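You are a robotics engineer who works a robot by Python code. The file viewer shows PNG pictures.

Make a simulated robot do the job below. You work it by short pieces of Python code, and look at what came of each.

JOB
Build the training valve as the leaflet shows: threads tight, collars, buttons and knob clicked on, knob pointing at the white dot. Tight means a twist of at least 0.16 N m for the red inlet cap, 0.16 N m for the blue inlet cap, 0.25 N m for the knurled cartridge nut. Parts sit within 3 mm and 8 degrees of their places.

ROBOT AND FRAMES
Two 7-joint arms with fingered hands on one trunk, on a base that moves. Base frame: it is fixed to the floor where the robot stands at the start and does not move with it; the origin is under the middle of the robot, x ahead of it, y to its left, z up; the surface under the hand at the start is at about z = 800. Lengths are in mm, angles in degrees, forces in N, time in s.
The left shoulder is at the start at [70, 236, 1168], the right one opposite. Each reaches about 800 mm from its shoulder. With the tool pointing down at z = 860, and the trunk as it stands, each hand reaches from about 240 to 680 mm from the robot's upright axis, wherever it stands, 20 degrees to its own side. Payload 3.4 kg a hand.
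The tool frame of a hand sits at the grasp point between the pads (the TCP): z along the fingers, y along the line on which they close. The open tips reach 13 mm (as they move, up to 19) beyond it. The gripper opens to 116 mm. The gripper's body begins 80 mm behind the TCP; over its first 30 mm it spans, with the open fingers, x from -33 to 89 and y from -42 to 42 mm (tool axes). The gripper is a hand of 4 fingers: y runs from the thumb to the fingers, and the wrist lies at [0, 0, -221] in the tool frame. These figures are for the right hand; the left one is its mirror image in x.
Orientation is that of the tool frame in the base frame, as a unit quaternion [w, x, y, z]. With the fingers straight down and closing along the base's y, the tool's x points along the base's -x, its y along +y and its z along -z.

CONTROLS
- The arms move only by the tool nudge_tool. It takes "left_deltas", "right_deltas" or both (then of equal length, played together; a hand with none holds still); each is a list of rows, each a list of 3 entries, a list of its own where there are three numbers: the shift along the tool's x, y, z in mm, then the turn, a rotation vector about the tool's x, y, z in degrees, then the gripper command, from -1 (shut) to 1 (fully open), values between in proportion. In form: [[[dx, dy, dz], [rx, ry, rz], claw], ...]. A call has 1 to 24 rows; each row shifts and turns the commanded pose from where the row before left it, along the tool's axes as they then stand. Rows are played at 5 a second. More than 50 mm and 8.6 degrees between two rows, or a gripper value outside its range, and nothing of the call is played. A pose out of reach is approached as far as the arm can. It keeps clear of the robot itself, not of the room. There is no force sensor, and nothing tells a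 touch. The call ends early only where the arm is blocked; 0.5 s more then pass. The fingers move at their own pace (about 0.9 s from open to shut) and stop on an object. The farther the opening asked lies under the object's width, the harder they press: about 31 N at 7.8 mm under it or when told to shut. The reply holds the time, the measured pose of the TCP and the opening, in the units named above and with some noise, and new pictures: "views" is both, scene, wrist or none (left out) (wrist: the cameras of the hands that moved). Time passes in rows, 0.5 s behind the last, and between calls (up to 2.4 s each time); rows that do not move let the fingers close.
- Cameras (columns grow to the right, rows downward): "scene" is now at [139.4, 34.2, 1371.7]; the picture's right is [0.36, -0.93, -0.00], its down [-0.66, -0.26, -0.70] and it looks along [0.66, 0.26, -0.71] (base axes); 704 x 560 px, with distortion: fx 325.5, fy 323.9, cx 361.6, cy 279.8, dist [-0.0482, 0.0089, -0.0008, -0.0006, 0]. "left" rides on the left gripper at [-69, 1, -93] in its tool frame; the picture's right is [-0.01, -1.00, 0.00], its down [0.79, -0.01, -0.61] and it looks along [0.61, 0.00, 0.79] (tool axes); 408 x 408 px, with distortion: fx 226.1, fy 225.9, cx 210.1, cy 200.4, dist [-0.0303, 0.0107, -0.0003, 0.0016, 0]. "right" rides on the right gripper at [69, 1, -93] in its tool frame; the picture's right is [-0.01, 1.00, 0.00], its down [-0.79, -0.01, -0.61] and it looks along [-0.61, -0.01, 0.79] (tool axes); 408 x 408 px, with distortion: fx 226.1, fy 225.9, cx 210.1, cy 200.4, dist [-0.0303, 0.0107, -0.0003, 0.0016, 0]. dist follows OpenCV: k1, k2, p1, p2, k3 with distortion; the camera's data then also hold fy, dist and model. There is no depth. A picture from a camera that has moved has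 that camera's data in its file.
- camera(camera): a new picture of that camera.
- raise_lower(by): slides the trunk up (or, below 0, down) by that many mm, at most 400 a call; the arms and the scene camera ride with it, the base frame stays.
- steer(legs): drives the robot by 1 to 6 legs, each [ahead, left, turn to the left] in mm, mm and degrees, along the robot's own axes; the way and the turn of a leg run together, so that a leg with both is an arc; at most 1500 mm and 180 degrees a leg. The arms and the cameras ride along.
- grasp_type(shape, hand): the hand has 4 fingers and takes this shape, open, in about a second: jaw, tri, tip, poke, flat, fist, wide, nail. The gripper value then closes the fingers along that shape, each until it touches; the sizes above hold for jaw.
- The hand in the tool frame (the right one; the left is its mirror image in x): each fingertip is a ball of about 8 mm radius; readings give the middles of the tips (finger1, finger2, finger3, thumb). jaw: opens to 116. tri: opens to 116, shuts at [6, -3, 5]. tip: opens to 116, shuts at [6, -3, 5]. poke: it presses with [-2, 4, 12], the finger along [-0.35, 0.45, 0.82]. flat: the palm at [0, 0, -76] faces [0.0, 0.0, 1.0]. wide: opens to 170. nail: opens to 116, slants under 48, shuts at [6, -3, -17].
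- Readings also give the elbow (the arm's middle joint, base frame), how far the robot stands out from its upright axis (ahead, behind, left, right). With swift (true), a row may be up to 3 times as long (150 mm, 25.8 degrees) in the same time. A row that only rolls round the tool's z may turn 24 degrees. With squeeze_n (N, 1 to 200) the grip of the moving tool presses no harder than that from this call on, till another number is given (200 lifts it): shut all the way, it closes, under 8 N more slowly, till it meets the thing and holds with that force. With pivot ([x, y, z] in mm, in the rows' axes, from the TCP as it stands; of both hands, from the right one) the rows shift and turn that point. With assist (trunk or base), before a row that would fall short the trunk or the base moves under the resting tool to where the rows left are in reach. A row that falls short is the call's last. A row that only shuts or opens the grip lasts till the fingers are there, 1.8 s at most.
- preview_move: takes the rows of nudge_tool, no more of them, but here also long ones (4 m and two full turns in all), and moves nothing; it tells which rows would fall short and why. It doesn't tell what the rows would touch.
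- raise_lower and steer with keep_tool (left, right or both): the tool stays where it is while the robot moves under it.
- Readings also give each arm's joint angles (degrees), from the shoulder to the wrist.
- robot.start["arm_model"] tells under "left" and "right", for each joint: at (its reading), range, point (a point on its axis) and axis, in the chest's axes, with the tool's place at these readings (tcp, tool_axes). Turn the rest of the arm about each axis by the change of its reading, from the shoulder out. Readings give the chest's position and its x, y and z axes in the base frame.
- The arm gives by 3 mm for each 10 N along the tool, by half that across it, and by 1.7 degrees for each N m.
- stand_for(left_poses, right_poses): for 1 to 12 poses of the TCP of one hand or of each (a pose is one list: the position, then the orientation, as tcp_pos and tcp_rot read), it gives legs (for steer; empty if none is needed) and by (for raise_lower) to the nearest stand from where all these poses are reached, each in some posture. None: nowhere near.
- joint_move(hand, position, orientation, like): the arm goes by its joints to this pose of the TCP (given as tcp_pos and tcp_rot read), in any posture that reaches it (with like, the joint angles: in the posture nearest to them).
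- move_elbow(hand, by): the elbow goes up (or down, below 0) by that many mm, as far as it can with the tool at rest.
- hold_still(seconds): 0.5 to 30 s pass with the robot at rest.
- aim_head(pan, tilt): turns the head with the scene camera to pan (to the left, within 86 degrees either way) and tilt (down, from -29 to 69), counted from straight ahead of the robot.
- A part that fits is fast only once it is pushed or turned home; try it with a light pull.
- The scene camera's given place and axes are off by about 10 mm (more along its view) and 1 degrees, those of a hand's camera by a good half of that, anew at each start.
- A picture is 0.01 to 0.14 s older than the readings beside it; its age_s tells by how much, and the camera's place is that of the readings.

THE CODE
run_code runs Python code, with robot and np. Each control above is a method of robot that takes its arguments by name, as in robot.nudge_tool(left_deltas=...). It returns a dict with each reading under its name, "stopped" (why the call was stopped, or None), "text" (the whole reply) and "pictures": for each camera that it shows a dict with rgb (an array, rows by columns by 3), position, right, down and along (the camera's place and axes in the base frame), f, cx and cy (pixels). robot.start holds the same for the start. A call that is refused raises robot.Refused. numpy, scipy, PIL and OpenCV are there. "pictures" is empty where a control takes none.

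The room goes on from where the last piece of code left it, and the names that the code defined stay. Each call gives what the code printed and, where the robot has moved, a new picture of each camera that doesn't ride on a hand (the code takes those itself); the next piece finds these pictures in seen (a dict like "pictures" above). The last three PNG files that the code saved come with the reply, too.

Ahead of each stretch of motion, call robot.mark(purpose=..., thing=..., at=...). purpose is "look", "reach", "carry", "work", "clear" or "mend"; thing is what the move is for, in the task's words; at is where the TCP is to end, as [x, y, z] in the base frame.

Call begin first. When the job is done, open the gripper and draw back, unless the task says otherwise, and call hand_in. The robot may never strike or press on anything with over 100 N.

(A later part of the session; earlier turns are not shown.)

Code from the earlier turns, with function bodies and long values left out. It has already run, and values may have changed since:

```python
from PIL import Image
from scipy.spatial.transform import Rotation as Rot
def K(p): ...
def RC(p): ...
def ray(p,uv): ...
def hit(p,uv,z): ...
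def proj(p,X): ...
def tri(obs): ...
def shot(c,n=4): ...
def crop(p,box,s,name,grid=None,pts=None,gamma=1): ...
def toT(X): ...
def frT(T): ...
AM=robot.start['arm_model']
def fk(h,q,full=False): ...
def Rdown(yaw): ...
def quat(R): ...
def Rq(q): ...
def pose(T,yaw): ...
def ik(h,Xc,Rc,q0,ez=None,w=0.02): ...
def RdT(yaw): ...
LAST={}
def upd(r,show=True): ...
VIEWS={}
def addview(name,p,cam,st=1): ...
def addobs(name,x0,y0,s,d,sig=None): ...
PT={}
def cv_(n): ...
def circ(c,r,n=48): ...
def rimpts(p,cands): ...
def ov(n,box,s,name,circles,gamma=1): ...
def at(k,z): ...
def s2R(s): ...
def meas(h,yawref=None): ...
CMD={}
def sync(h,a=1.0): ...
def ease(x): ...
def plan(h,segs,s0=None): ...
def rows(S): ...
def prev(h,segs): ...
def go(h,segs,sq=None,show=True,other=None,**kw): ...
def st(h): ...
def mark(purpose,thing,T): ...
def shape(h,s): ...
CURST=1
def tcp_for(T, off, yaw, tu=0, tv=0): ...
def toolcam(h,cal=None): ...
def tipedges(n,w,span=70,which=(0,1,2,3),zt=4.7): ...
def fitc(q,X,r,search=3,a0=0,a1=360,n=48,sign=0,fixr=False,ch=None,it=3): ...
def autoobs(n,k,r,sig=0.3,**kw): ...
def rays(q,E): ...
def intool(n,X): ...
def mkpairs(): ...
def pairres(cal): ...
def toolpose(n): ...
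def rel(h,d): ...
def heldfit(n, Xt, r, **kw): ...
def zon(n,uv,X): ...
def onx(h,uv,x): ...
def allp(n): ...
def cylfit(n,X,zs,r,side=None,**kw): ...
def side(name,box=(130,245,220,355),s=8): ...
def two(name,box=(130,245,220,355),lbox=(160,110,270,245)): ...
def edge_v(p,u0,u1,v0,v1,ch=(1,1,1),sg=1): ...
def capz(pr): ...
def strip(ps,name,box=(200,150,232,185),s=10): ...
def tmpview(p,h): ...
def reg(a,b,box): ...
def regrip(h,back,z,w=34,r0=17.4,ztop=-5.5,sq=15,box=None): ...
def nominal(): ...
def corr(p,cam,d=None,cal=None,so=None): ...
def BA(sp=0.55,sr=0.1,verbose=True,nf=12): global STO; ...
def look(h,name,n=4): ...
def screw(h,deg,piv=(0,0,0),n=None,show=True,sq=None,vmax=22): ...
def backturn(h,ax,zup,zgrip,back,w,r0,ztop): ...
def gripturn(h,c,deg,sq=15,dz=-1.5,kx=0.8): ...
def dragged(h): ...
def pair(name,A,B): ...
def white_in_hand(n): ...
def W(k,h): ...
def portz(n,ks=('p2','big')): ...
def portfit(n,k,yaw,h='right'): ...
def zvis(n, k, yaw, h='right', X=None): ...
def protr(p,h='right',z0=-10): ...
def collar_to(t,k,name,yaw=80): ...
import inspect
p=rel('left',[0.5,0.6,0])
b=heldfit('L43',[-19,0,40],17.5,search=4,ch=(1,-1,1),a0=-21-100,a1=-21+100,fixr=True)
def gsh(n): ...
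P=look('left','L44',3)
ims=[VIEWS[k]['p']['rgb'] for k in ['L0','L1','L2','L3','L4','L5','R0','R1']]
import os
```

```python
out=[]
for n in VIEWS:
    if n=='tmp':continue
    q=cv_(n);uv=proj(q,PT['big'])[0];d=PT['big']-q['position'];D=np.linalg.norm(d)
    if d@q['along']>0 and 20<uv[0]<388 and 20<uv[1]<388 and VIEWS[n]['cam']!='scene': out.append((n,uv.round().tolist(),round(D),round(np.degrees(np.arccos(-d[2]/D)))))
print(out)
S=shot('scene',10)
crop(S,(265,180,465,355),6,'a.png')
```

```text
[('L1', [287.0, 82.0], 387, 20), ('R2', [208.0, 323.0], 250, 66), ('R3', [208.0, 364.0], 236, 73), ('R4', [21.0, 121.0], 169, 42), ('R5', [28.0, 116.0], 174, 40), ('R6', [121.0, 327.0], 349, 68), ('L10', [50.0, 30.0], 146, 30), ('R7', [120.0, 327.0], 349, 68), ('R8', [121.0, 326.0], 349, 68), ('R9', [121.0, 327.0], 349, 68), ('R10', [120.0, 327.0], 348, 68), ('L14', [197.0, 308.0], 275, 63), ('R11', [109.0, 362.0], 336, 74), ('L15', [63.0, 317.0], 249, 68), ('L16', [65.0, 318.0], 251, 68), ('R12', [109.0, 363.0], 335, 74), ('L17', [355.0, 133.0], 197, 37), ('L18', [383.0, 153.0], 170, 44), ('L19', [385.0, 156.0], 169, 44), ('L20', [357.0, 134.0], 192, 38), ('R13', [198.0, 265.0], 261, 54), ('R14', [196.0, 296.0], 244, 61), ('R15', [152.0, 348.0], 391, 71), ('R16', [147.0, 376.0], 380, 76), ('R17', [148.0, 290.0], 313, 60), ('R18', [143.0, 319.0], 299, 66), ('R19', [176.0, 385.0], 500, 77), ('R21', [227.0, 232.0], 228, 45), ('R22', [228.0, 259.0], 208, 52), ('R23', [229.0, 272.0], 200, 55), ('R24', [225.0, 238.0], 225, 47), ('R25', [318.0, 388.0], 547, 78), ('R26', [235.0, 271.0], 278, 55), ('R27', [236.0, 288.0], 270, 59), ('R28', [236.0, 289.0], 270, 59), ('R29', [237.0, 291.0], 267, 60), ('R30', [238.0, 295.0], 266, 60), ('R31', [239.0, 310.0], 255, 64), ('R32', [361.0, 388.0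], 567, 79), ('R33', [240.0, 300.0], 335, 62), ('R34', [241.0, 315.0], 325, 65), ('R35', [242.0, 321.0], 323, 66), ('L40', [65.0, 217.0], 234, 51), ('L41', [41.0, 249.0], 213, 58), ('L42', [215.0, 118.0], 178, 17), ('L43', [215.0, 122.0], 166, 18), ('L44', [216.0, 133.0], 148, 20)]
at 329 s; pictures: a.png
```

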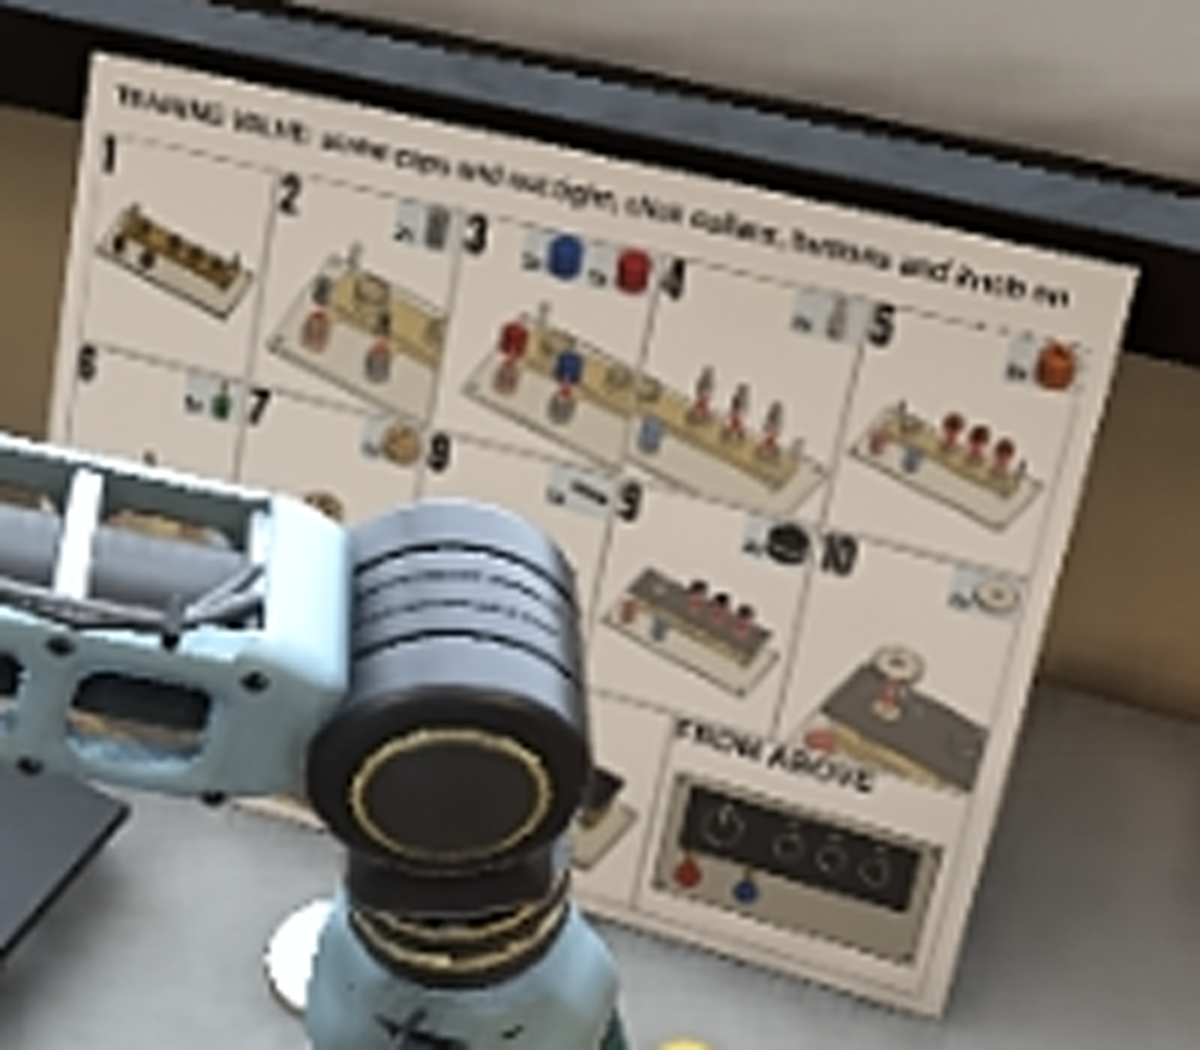

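```python
def ov(n,k,zs,r,half,s):
    q=cv_(n);uv=proj(q,PT[k])[0];x0=int(max(0,uv[0]-half));y0=int(max(0,uv[1]-half))
    an=np.linspace(0,2*np.pi,30)
    pts=np.vstack([proj(q,at(k,z)+r*np.c_[np.cos(an),np.sin(an),0*an]) for z in zs])
    return np.vstack([crop(q,(x0,y0,x0+2*half,y0+2*half),s,None,gamma=.6),crop(q,(x0,y0,x0+2*half,y0+2*half),s,None,pts=pts,gamma=.6)])
Image.fromarray(np.hstack([ov('L1','big',[854,830],18.3,24,10),ov('L10','big',[854,830],18.3,48,5),ov('L17','big',[854,830],18.3,40,6)])).save('a.png')
crop(VIEWS['S1']['p'],(0,0,704,560),1,'b.png')
```

```text
at 329 s; pictures: a.png, b.png
```

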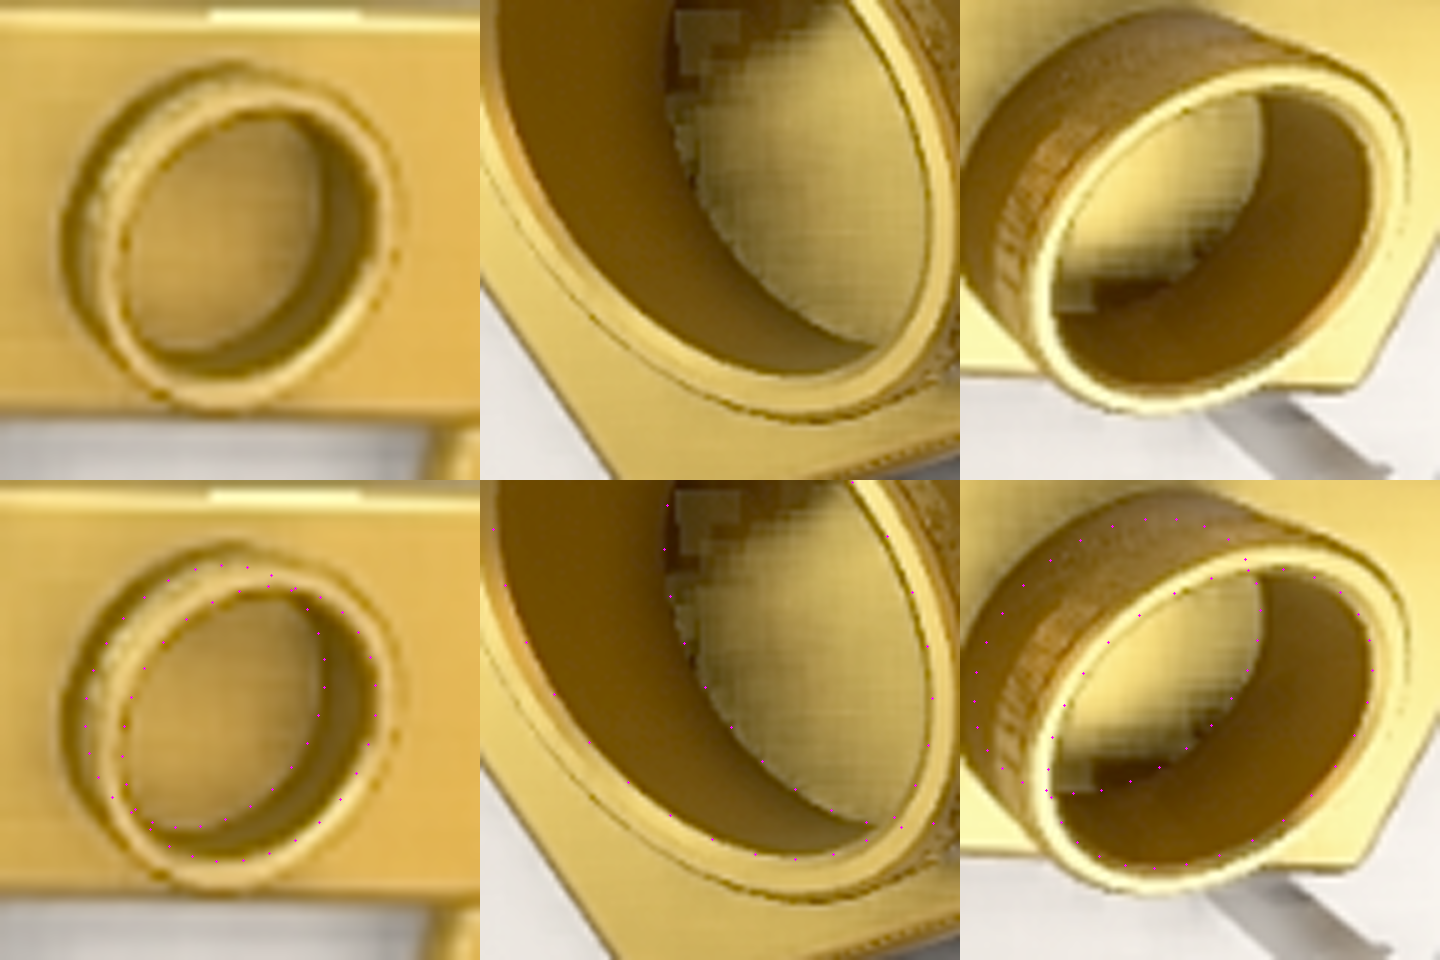

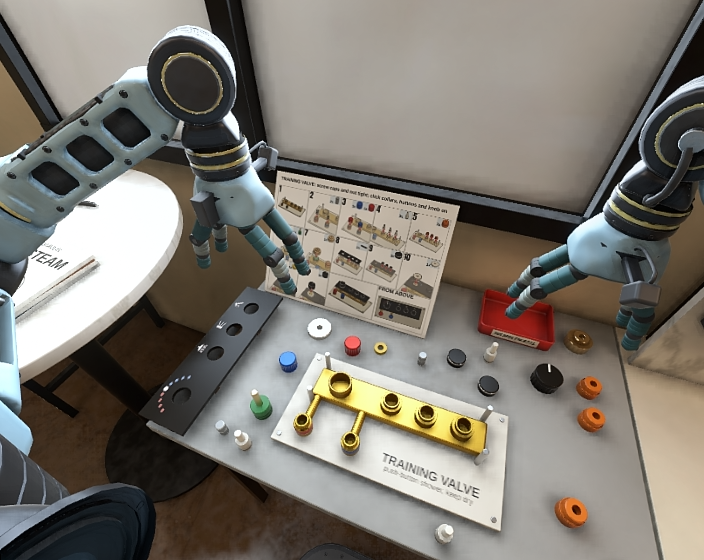

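```python
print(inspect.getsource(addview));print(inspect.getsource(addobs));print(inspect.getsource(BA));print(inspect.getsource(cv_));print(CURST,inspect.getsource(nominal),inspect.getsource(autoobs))
addview('S4',S,'scene',CURST);nominal()
crop(S,(130,290,300,455),7,'a.png',grid=10,gamma=.6)
crop(VIEWS['L1']['p'],(30,0,190,200),6,'b.png',grid=10,gamma=.6)
crop(VIEWS['S1']['p'],(130,275,300,445),7,'c.png',grid=10,gamma=.6)
```

```text
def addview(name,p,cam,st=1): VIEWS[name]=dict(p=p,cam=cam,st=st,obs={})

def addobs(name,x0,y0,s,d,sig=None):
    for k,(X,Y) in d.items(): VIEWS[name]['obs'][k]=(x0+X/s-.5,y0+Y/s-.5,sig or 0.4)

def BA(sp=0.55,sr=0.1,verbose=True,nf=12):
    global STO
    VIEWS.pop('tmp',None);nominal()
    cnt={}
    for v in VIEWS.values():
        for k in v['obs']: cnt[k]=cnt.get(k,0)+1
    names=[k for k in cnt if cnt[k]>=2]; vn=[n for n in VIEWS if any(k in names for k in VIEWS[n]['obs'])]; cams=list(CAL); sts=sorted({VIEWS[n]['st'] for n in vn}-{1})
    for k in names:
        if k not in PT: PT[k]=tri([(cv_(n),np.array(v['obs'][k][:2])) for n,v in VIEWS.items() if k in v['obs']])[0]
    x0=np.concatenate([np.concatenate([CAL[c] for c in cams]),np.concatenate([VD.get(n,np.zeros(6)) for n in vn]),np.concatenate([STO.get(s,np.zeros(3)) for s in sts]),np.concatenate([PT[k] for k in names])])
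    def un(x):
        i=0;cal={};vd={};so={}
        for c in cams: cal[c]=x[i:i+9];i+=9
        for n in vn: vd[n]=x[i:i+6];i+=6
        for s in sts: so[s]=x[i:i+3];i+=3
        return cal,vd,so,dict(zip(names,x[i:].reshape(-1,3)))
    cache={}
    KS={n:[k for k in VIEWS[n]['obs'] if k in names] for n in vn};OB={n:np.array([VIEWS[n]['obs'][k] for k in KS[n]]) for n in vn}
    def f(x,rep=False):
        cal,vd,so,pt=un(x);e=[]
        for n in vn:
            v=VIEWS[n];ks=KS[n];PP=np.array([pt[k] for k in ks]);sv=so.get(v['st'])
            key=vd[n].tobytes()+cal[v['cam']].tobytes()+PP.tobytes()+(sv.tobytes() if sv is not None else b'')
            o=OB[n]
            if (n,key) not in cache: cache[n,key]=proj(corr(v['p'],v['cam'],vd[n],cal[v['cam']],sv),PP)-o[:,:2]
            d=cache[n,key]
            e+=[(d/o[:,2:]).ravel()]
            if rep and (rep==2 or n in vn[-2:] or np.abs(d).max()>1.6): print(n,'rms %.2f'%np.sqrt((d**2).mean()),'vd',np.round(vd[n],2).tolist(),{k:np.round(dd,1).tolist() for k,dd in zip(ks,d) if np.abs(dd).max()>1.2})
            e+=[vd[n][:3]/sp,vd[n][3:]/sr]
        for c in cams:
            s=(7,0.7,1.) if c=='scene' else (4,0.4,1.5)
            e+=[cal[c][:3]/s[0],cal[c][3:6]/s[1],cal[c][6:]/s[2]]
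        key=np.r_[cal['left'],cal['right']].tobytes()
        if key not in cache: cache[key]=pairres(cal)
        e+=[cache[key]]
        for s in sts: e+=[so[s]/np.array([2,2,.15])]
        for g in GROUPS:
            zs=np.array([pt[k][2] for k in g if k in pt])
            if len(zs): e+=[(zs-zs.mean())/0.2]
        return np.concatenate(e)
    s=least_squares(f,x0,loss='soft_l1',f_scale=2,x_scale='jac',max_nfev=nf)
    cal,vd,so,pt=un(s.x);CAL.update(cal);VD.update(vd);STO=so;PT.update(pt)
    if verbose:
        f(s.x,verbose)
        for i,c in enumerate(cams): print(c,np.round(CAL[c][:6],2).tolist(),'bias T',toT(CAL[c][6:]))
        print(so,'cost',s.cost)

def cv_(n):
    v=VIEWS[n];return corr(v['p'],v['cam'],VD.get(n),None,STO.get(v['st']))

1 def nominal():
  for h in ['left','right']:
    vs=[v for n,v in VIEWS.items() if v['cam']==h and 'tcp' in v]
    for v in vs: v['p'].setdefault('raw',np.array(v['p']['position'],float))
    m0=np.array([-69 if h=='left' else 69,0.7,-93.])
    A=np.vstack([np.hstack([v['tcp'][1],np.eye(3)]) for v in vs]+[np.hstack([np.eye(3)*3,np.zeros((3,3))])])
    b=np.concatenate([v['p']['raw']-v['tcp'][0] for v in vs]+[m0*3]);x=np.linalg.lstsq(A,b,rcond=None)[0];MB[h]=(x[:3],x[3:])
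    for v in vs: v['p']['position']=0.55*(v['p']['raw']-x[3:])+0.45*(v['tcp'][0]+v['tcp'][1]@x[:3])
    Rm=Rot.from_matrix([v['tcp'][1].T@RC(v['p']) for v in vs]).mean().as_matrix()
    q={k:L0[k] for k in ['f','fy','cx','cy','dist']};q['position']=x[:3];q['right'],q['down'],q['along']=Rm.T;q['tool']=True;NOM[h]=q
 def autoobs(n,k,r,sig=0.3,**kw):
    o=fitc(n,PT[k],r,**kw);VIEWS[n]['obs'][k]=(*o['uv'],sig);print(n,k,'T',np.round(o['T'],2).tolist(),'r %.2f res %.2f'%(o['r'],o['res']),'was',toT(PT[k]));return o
at 329 s; pictures: a.png, b.png, c.png
```

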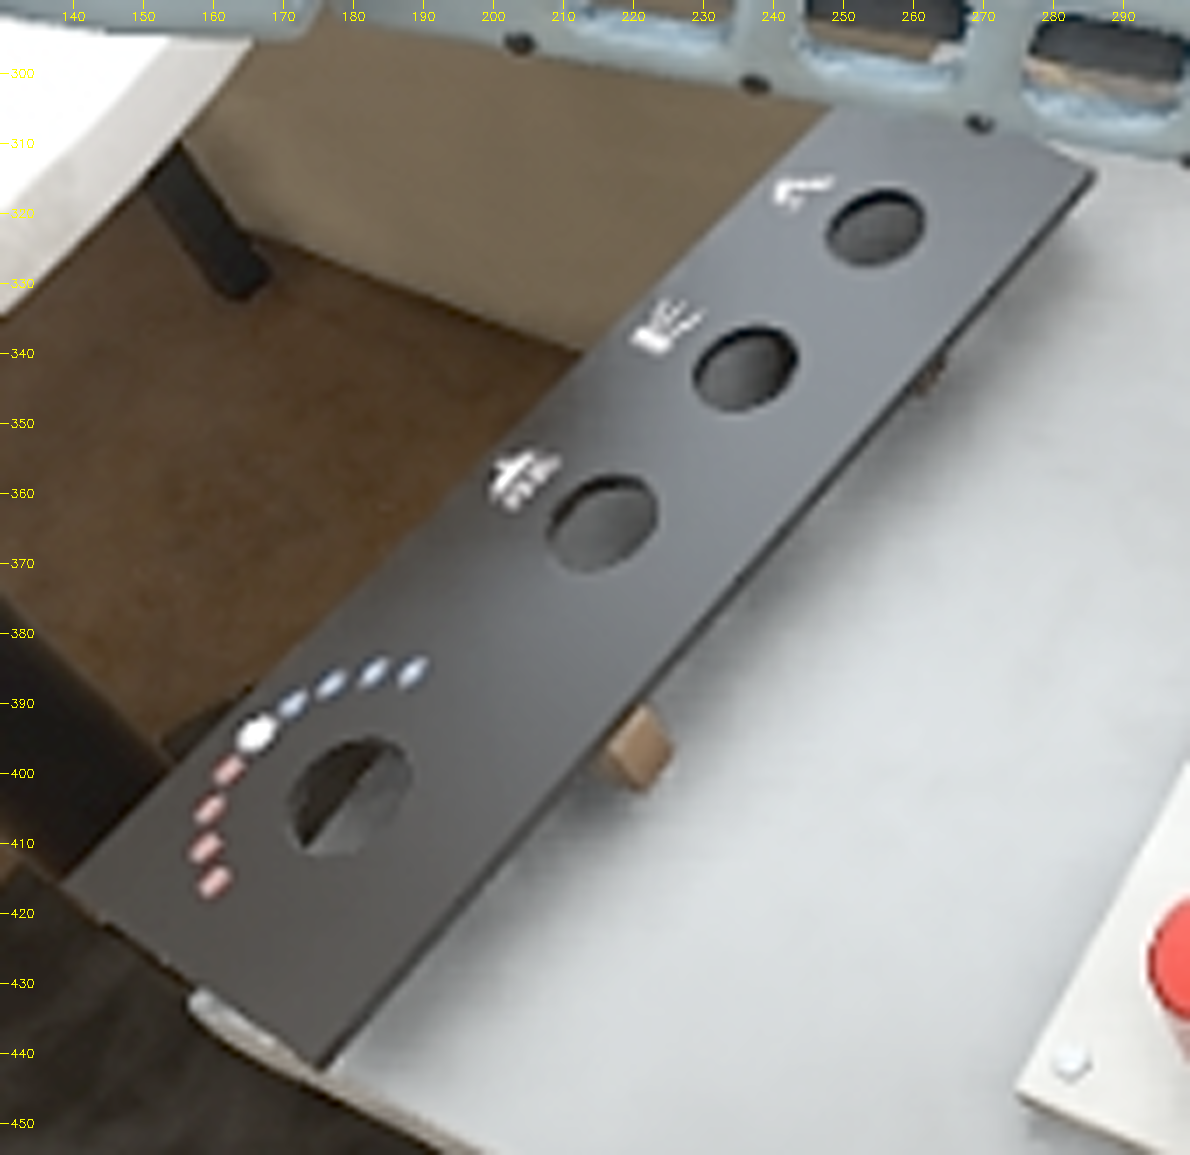

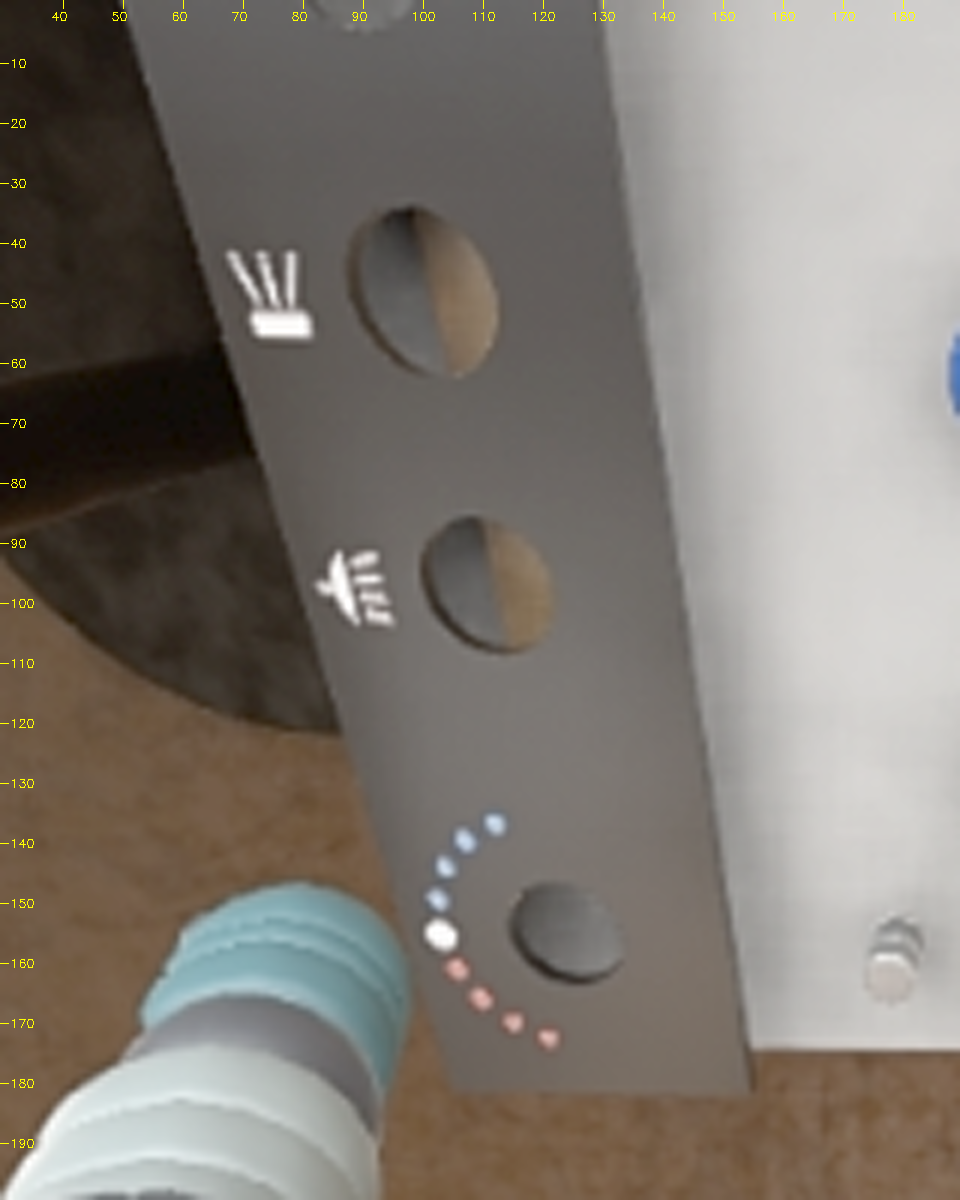

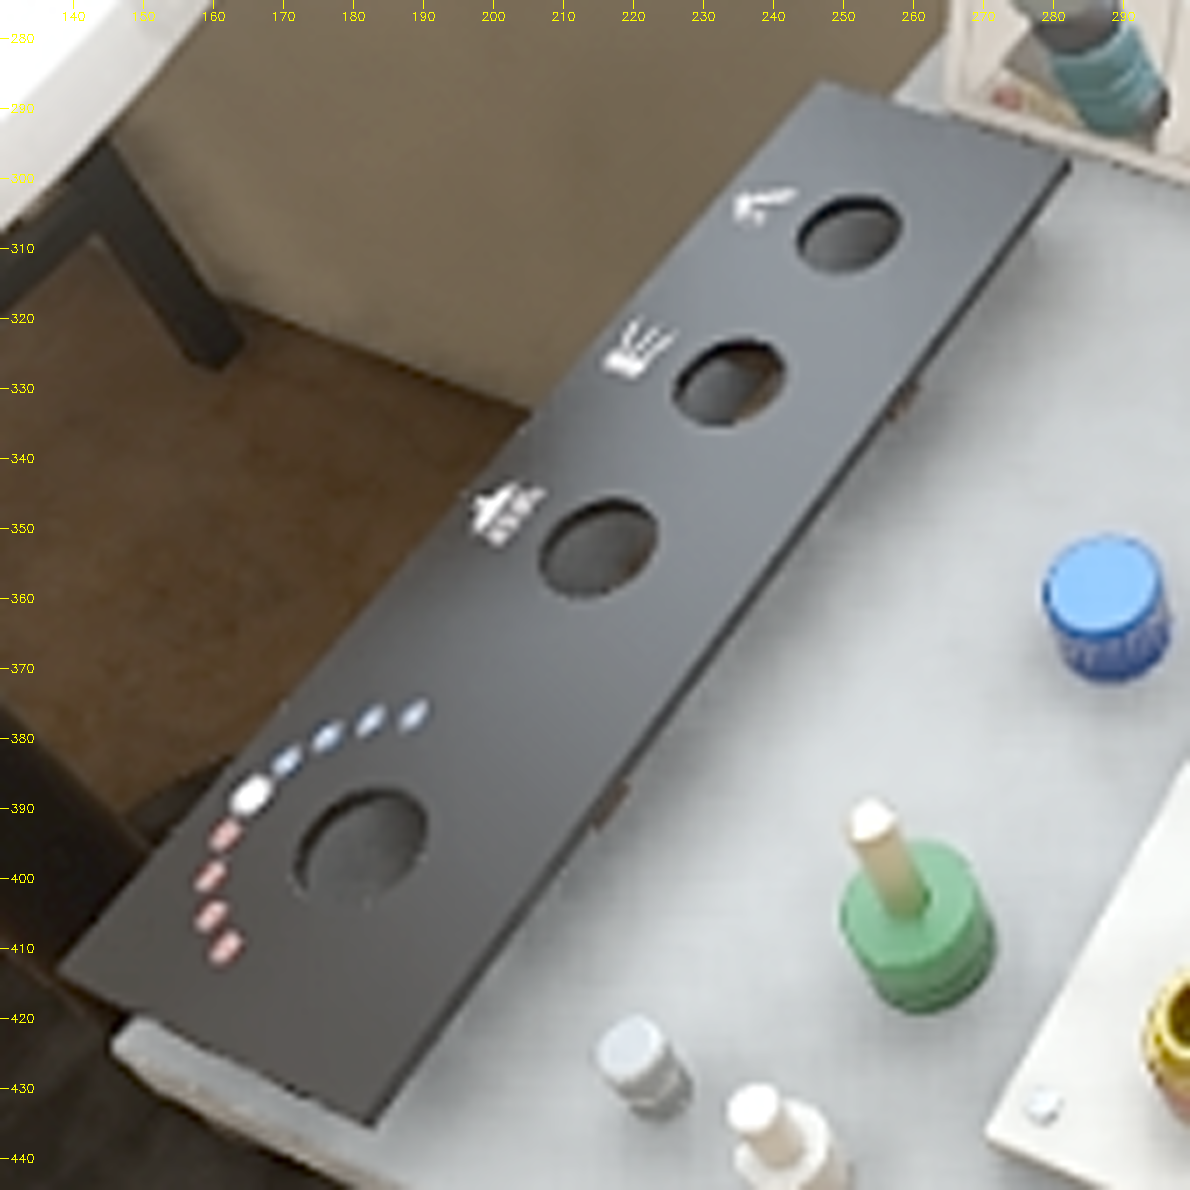

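```python
oS1={'hB':(360,848),'h1':(598,549),'h2':(729,383),'h3':(849,235),'wd':(251,795),'cNR':(372,1124),'cNL':(57,969),'cFR':(1070,160),'cFL':(822,81),'d8':(227,947),'d0':(414,715)}
oL1={'hB':(567,932),'h1':(488,585),'h2':(423,292),'wd':(441,935),'cNR':(752,1093),'cNL':(459,1095),'d8':(548,1038),'d0':(495,824)}
oS4={'hB':(350,797),'h1':(602,523),'h2':(745,369),'h3':(876,228),'wd':(256,734),'cNR':(320,1064),'cNL':(62,882),'cFR':(1095,173),'d8':(214,881),'d0':(413,671)}
px=lambda o,x0,y0,s:{k:np.array([x0+X/s-.5,y0+Y/s-.5]) for k,(X,Y) in o.items()}
a1=px(oS1,130,275,7);l1=px(oL1,30,0,6);a4=px(oS4,130,290,7)
zs=[]
for k in l1:
    X=tri([(cv_('S1'),a1[k]),(cv_('L1'),l1[k])]);print(k,toT(X[0]),X[1]);zs.append(X[0][2])
zp=np.mean(zs);print(zp)
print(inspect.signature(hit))
for k in a1: print(k,toT(hit(cv_('S1'),a1[k],zp)),toT(hit(cv_('S4'),a4[k],zp)) if k in a4 else None)
print([ (k,np.round(proj(cv_('S4'),PT[k])[0],1).tolist()) for k in ['ring','disc','btn1','nut','pBL'] if k in PT])
crop(S,(290,320,600,460),4,'a.png',pts=proj(cv_('S4'),np.array([PT[k] for k in ['ring','disc','btn1','btn2','nut','pBL','pFL'] if k in PT])))
```

```text
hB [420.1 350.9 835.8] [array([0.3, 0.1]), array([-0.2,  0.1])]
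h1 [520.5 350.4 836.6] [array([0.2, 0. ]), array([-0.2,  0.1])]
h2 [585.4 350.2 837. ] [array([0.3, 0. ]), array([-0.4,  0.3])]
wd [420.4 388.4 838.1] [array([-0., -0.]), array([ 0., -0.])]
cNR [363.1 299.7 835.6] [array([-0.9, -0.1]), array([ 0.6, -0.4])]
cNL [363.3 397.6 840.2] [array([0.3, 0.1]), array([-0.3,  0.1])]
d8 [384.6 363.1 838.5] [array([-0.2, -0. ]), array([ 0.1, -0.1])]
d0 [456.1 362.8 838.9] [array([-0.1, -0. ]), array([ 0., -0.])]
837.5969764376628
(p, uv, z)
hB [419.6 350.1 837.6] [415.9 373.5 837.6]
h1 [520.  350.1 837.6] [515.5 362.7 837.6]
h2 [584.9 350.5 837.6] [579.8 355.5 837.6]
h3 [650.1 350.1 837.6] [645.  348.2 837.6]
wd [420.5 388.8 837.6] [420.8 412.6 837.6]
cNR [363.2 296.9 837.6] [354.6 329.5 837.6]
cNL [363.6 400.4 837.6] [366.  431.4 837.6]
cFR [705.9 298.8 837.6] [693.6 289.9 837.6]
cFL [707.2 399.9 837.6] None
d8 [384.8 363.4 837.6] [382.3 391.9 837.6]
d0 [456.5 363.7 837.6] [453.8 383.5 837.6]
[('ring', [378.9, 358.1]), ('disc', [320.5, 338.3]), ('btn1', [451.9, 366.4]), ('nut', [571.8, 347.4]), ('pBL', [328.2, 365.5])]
at 329 s; pictures: a.png
```

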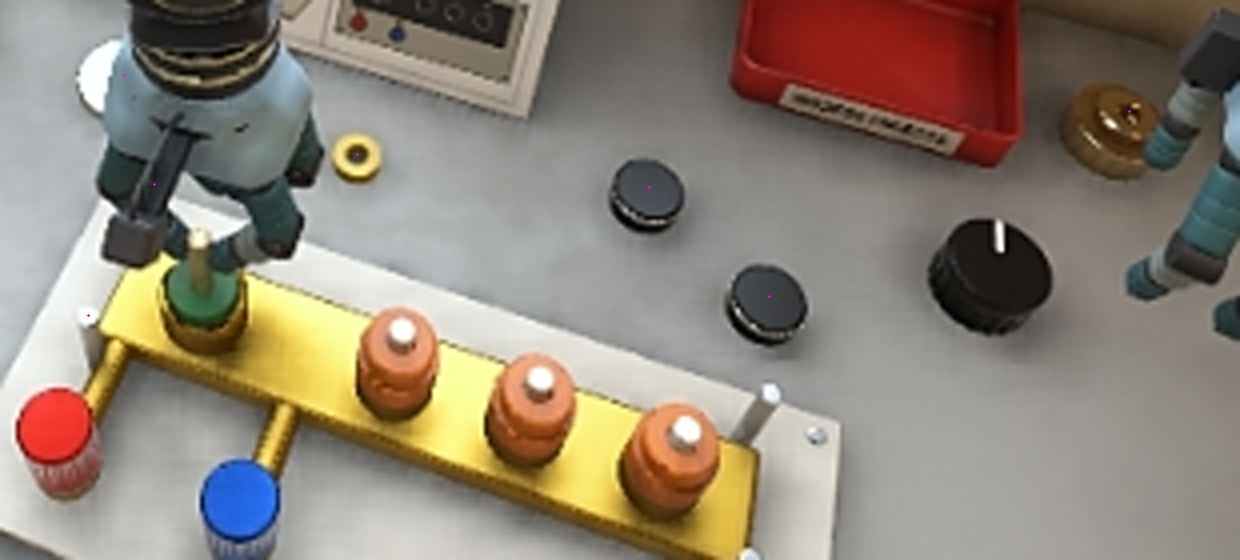

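```python
print(LAST['text'][-1500:])
q=cv_('L0');print(q['position'])
for z in (100,200,300,400): print(z,hit(q,np.array([270,172.]),z),hit(q,np.array([247,172.]),z))
crop(VIEWS['L0']['p'],(180,100,408,408),3,'a.png',grid=20,gamma=.6)
crop(VIEWS['L1']['p'],(180,100,408,408),3,'b.png',grid=20,gamma=.6)
def poseq(T,yaw): 
    R=s2R([0,0,0,yaw,0,0]);qq=Rot.from_matrix(R).as_quat();return [*map(float,frT(T)),float(qq[3]),*map(float,qq[:3])]
print(robot.stand_for(right_poses=[poseq([843,-374,818],80),poseq([547,80,900],80),poseq([417,-412,815],0)])['text'])
```

```text
Traceback (most recent call last):
  File "code125", line 1, in <module>
    print(LAST['text'][-1500:])
          ~~~~^^^^^^^^
KeyError: 'text'
at 329 s; pictures: none, as the robot has not moved
```

```python
print({k:v for k,v in LAST.items() if k not in('pictures',)})
q=cv_('L0');print(q['position'])
for z in (100,200,300,400): print(z,hit(q,np.array([270,172.]),z),hit(q,np.array([247,172.]),z))
crop(VIEWS['L0']['p'],(180,100,408,408),3,'a.png',grid=20,gamma=.6)
crop(VIEWS['L1']['p'],(180,100,408,408),3,'b.png',grid=20,gamma=.6)
def poseq(T,yaw): 
    R=s2R([0,0,0,yaw,0,0]);qq=Rot.from_matrix(R).as_quat();return [*map(float,frT(T)),float(qq[3]),*map(float,qq[:3])]
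print(robot.stand_for(right_poses=[poseq([843,-374,818],80),poseq([547,80,900],80),poseq([417,-412,815],0)])['text'])
```

```text
{'stopped': None, 'time_s': 328.8, 'left_tcp_pos': [497.8, 281.7, 900.9], 'left_tcp_rot': [0.0, 0.979, 0.203, -0.001], 'left_gripper_width': 5.1, 'left_shape': 'tri', 'left_fingertips': [[-18.7, 9.5, 4.3], [18.8, 5.8, 3.1], [19.1, -4.9, 2.6], [-18.7, -11.0, 3.8]], 'left_joint angles': [83.2, 46.9, -107.5, 109.3, 77.7, -70.7, -22.4], 'left_elbow': [273.6, 460.4, 1229.6], 'right_tcp_pos': [779.5, -72.2, 930.0], 'right_tcp_rot': [-0.001, 0.773, -0.634, 0.001], 'right_gripper_width': 59.0, 'right_shape': 'jaw', 'right_fingertips': [[19.0, 36.5, 5.5], [-18.9, 37.5, 4.5], [-19.4, -37.8, 4.5], [18.1, -37.9, 3.7]], 'right_joint angles': [78.7, 42.1, -92.4, 74.1, -95.6, 77.9, 42.5], 'right_elbow': [579.3, -298.1, 1220.0], 'trunk travel left (down, up)': [-769.0, 171.0], 'robot x, y, heading': [169.6, -28.8, 21.1], 'stands out': [625.0, 263.0, 486.0, 463.0], 'chest position': [170.7, -27.7, 1263.9], 'chest axes': [[0.9332, 0.3594, -0.0021], [-0.3595, 0.9332, 0.0003], [0.002, 0.0005, 1.0]], 'head pan, tilt': [21.2, 45.0], "left joints allow a turn about the tool's z of": [150.0, -200.0], "right joints allow a turn about the tool's z of": [130.0, -210.0]}
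[ 458.9  285.7 1168. ]
100 [-152.3  -56.6  100. ] [-154.3   68.4  100. ]
200 [-95.1 -24.6 200. ] [-96.9  88.8 200. ]
300 [-37.8   7.5 300. ] [-39.5 109.1 300. ]
400 [ 19.4  39.5 400. ] [ 17.9 129.5 400. ]
legs: [[225.0, 75.0, 0.0]]
by: 0.0
at 329 s; pictures: scene, a.png, b.png
```

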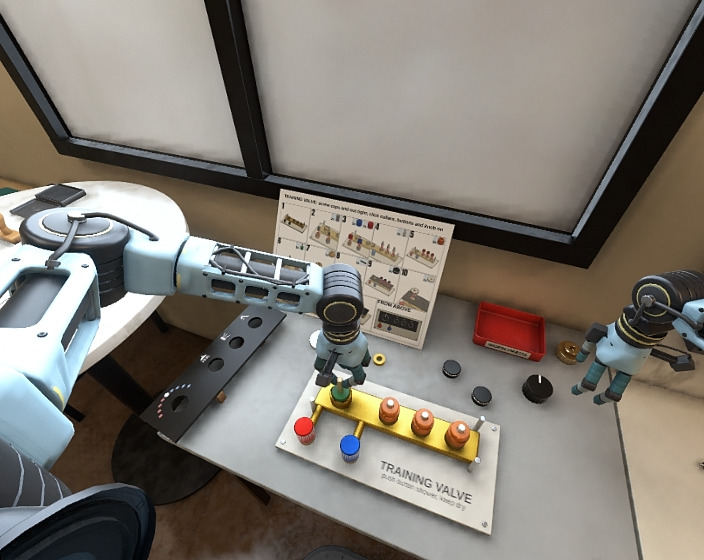

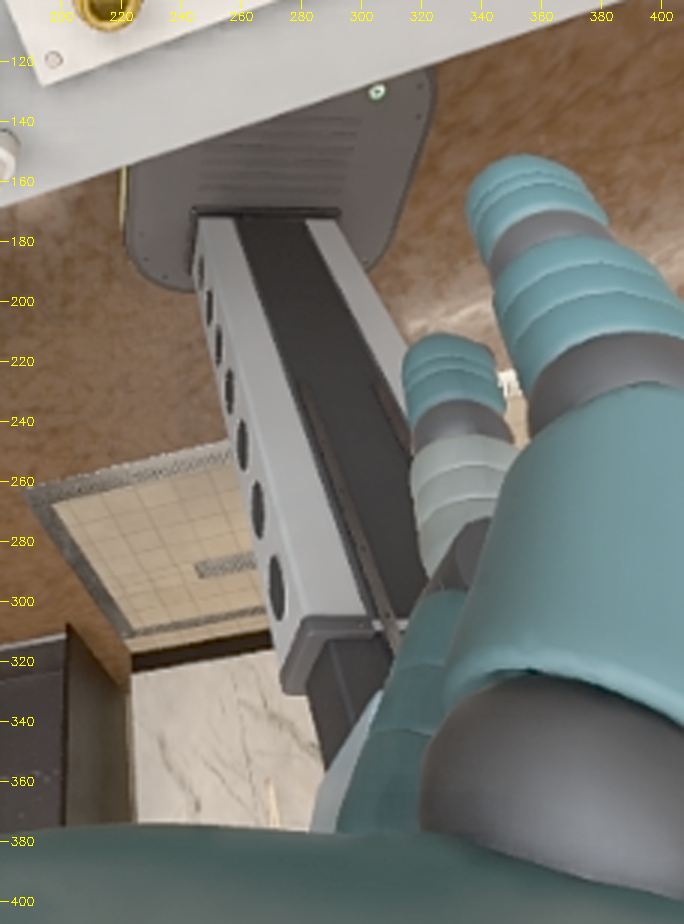

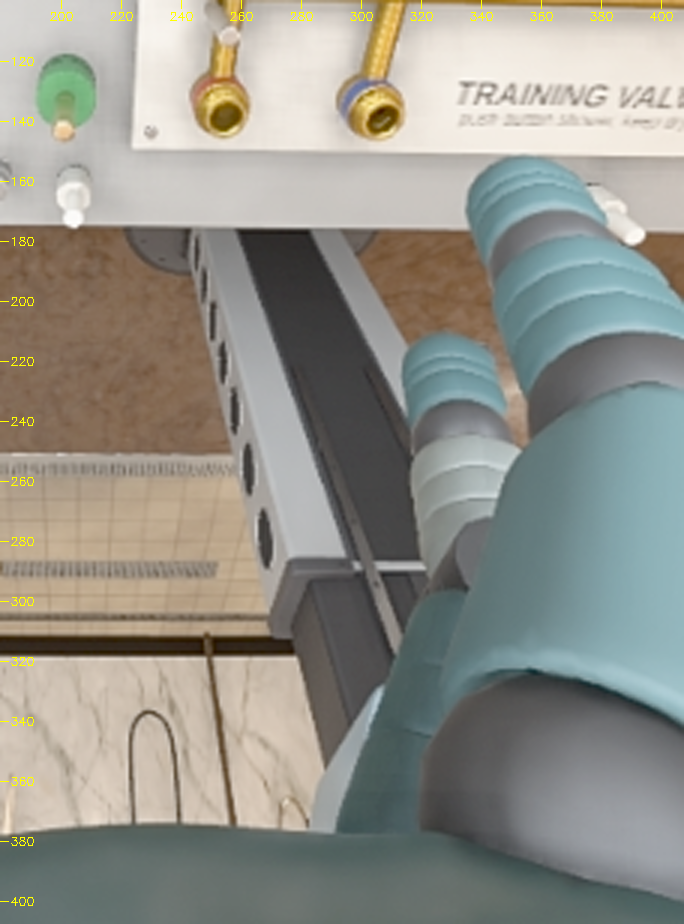

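```python
crop(VIEWS['R1']['p'],(60,150,300,408),4,'a.png',grid=20,gamma=.6)
crop(VIEWS['S4']['p'],(480,200,704,420),4,'b.png',grid=20,gamma=.6)
crop(VIEWS['R32']['p'],(0,0,204,204),4,'c.png',grid=20,gamma=.6)
```

```text
at 329 s; pictures: a.png, b.png, c.png
```

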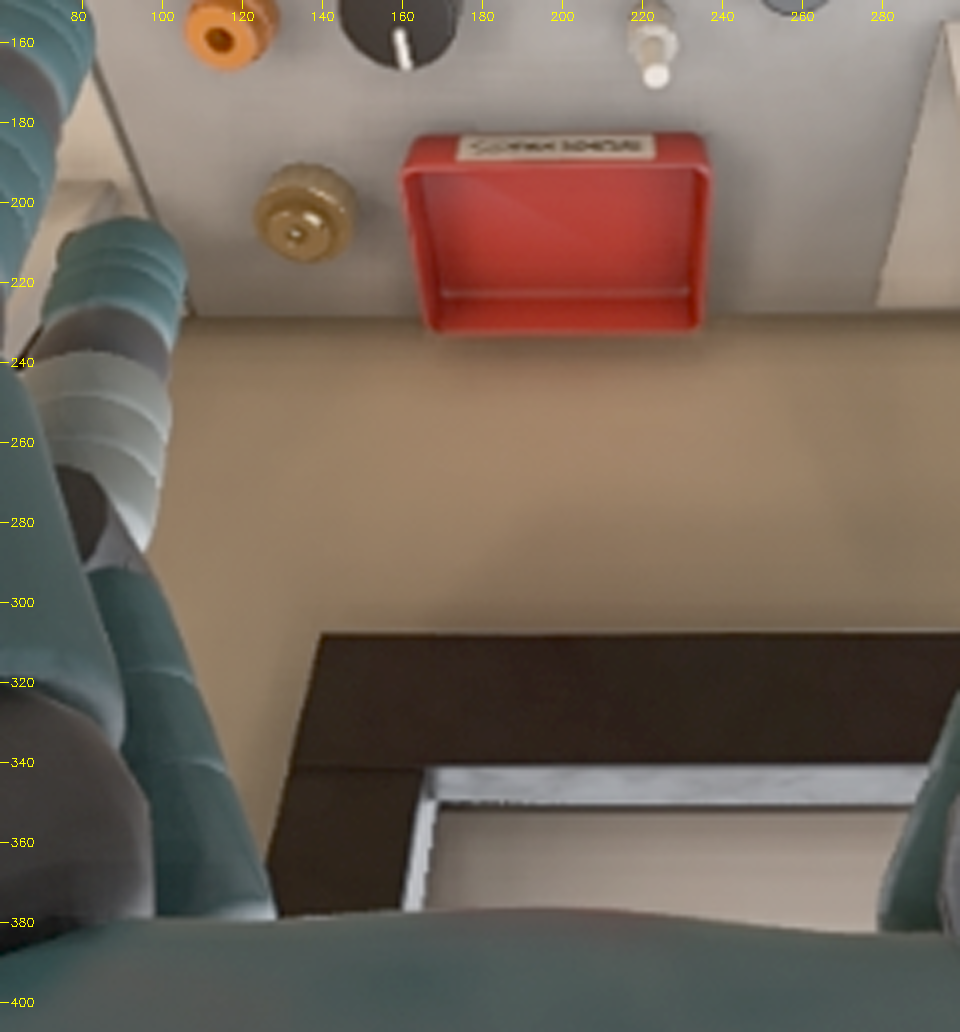

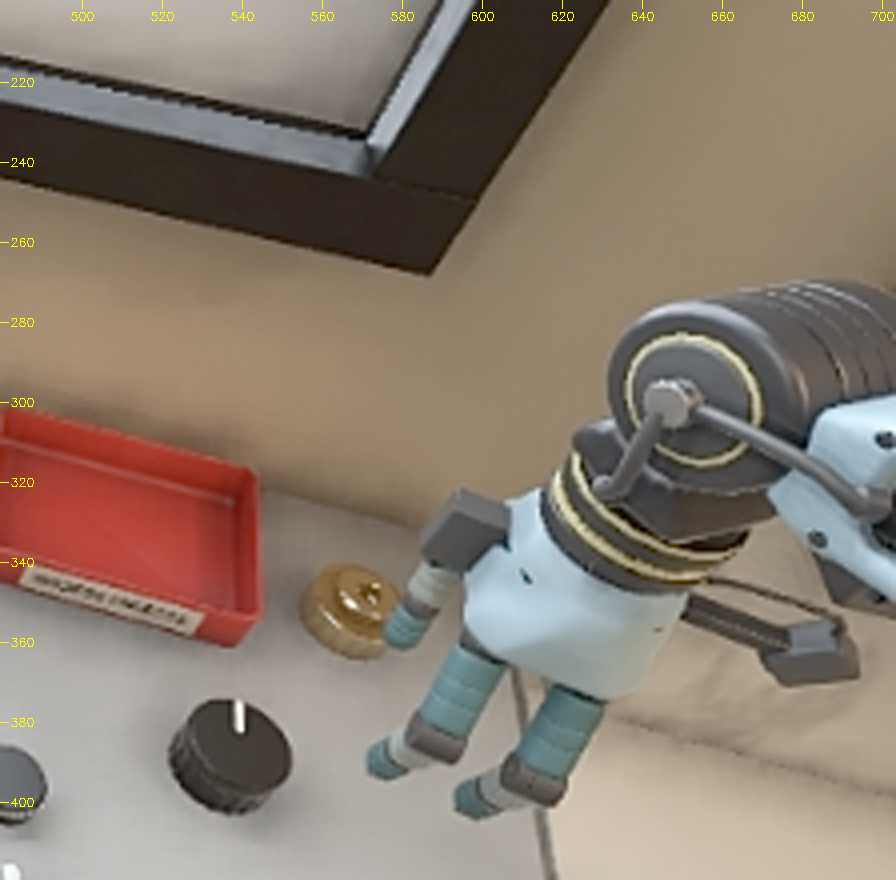

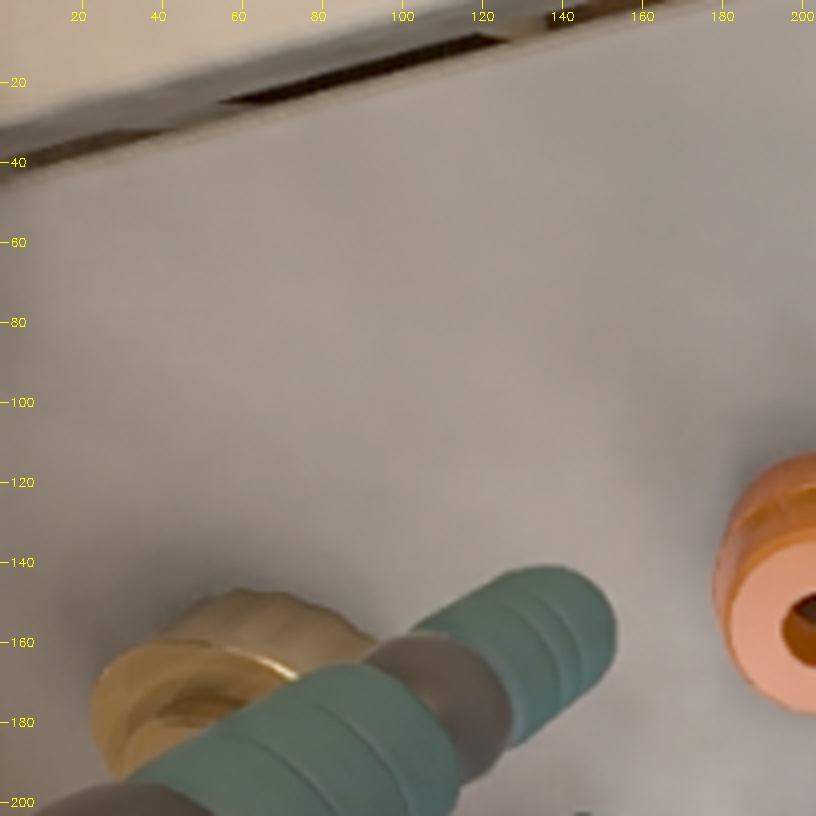

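```python
r1=px({'w':(321,633),'w2':(427,768),'tr':(403,172)},60,150,4);s4=px({'w':(430,275),'w2':(372,176),'tr':(262,610)},480,200,4)
for k in r1:
    X=tri([(cv_('R1'),r1[k]),(cv_('S4'),s4[k])]);print(k,toT(X[0]),X[1])
print('far edge',toT(hit(cv_('R1'),np.array([140,228.5]),800.8)),toT(hit(cv_('S4'),np.array([565,327.]),800.8)))
print('right edge',toT(hit(cv_('R32'),np.array([80,23.]),800.8)))
print(toT(PT['nut']))
```

```text
w [ 888.1 -321.9 1028.1] [array([ 0.1, -0. ]), array([ 0.1, -0. ])]
w2 [ 889.1 -272.6 1076.8] [array([-0.2,  0.1]), array([-0.2,  0. ])]
tr [ 781.4 -301.6  863.4] [array([0.3, 0.3]), array([0.2, 0.3])]
far edge [ 935.2 -387.7  800.8] [ 933.1 -378.3  800.8]
right edge [ 785.7 -468.1  800.8]
[ 842.2 -373.9  833.5]
at 329 s; pictures: none, as the robot has not moved
```

```python
def wristpts(h,q,cp,CA,r=33,L=42):
    X,R,p=fk(h,q,True);m=AM[h];Rr=np.eye(3)
    for i in range(5):
        a=np.array(m['axis'][i]);Rr=Rr@Rot.from_rotvec(a/np.linalg.norm(a)*np.radians(q[i]-m['at'][i])).as_matrix()
    ax=Rr@np.array(m['axis'][5]);b=np.cross(ax,[0,0,1]);b/=np.linalg.norm(b);c=np.cross(ax,b);an=np.linspace(0,6.28,40)
    P_=np.vstack([p[5]+s*L*ax+r*(np.outer(np.cos(an),b)+np.outer(np.sin(an),c)) for s in(-1,1)])
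    return cp+P_@CA, ax@CA
cp=np.array(LAST['chest position']);CA=np.array(LAST['chest axes'])
Pw,ax=wristpts('right',LAST['right_joint angles'],cp,CA)
crop(VIEWS['S4']['p'],(560,240,704,420),6,'b.png',grid=20,gamma=.6,pts=proj(cv_('S4'),Pw))
for dr in (105,120,135):
    cp2=cp+CA[0]*dr
    for z in (820,875):
        Xc=CA@(frT([843,-374,z])-cp2);Rc=CA@s2R([0,0,0,80,0,0])
        qq,e,el=ik('right',Xc,Rc,np.array([68.6,30.2,-92.0,45.8,-94.8,67.7,26.6]))
        Pw2,ax2=wristpts('right',qq,cp2,CA);Tw=np.array([toT(x) for x in Pw2])
        d=np.hypot(np.maximum(888-Tw[:,0],0),np.maximum(-322-Tw[:,1],0)).min()
        print(dr,z,qq.round(),round(e,1),'clear',d.round(1),Tw.max(0))
```

```text
105 820 [ 67.  21. -91.  32. -93.  67.  21.] 0.0 clear 21.1 [ 883.5 -326.4 1074.3]
105 875 [ 73.  30. -91.  47. -94.  73.  28.] 0.0 clear 26.8 [ 887.5 -323.8 1129.3]
120 820 [ 67.  28. -92.  44. -95.  67.  27.] 0.0 clear 25.9 [ 887.  -324.1 1074.3]
120 875 [ 73.  34. -92.  56. -95.  72.  32.] 0.0 clear 30.3 [ 889.5 -322.6 1129.3]
135 820 [ 67.  32. -93.  52. -96.  66.  32.] 0.0 clear 29.7 [ 889.2 -322.8 1074.3]
135 875 [ 73.  38. -92.  63. -96.  72.  36.] 0.0 clear 33.3 [ 891.  -321.9 1129.3]
at 329 s; pictures: b.png
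```

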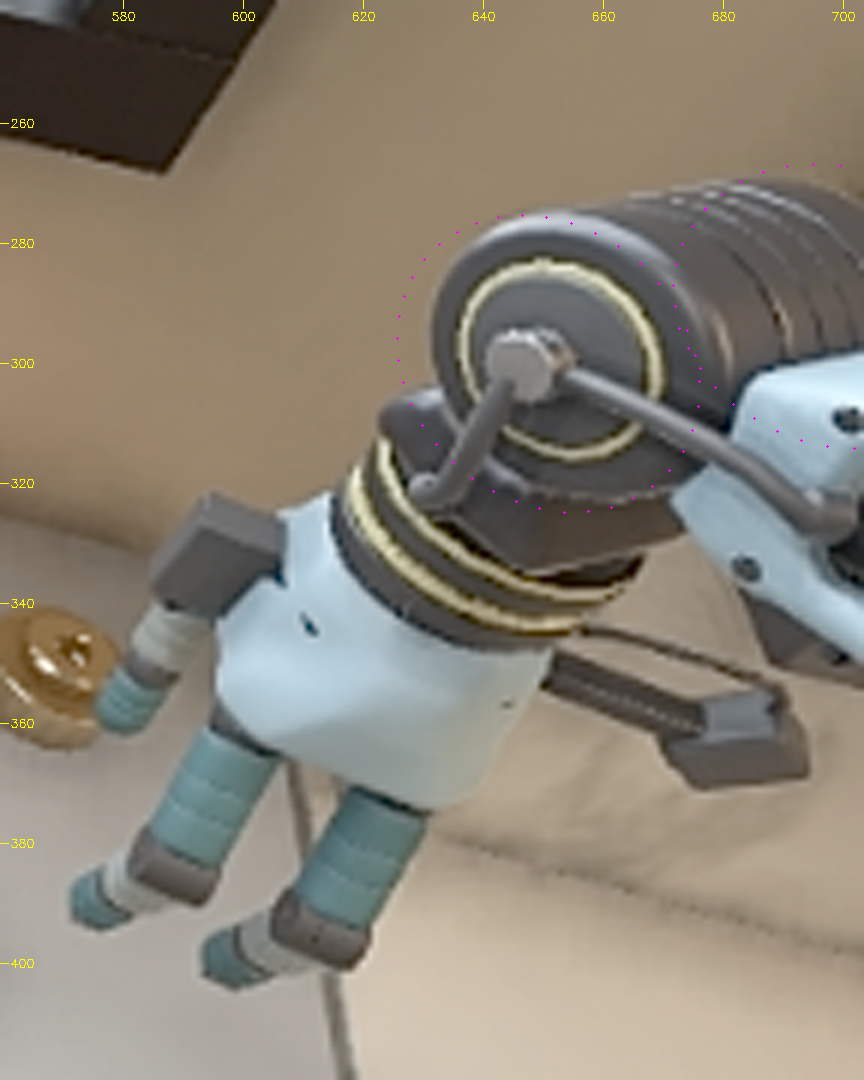

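```python
mark('clear','green cartridge',[410,361,930])
segL=[dict(u=566.4,v=81.3,z=901,n=1),dict(w=26,n=1),dict(z=948,n=6),dict(u=410,v=361,yaw=-186.3,n=14,ov=2),dict(w=116,z=930,n=6,ov=6)]
segR=[dict(yaw=260,n=22,lin=True),dict(u=705,v=-374,z=915,w=70,n=20,ov=22)]
prev('left',segL);prev('right',segR)
```

```text
20 rows; max 35.7 0.9
every row is in reach
left fingertips at the last pose, as now bent (base frame): [[234.0, 471.0, 926.0], [270.0, 486.0, 927.0], [267.0, 496.0, 927.0], [229.0, 492.0, 926.0]]
22 rows; max 2.2 8.2
every row is in reach
right fingertips at the last pose, as now bent (base frame): [[825.0, -66.0, 910.0], [834.0, -103.0, 910.0], [759.0, -118.0, 910.0], [752.0, -82.0, 911.0]]
at 329 s; pictures: scene
```

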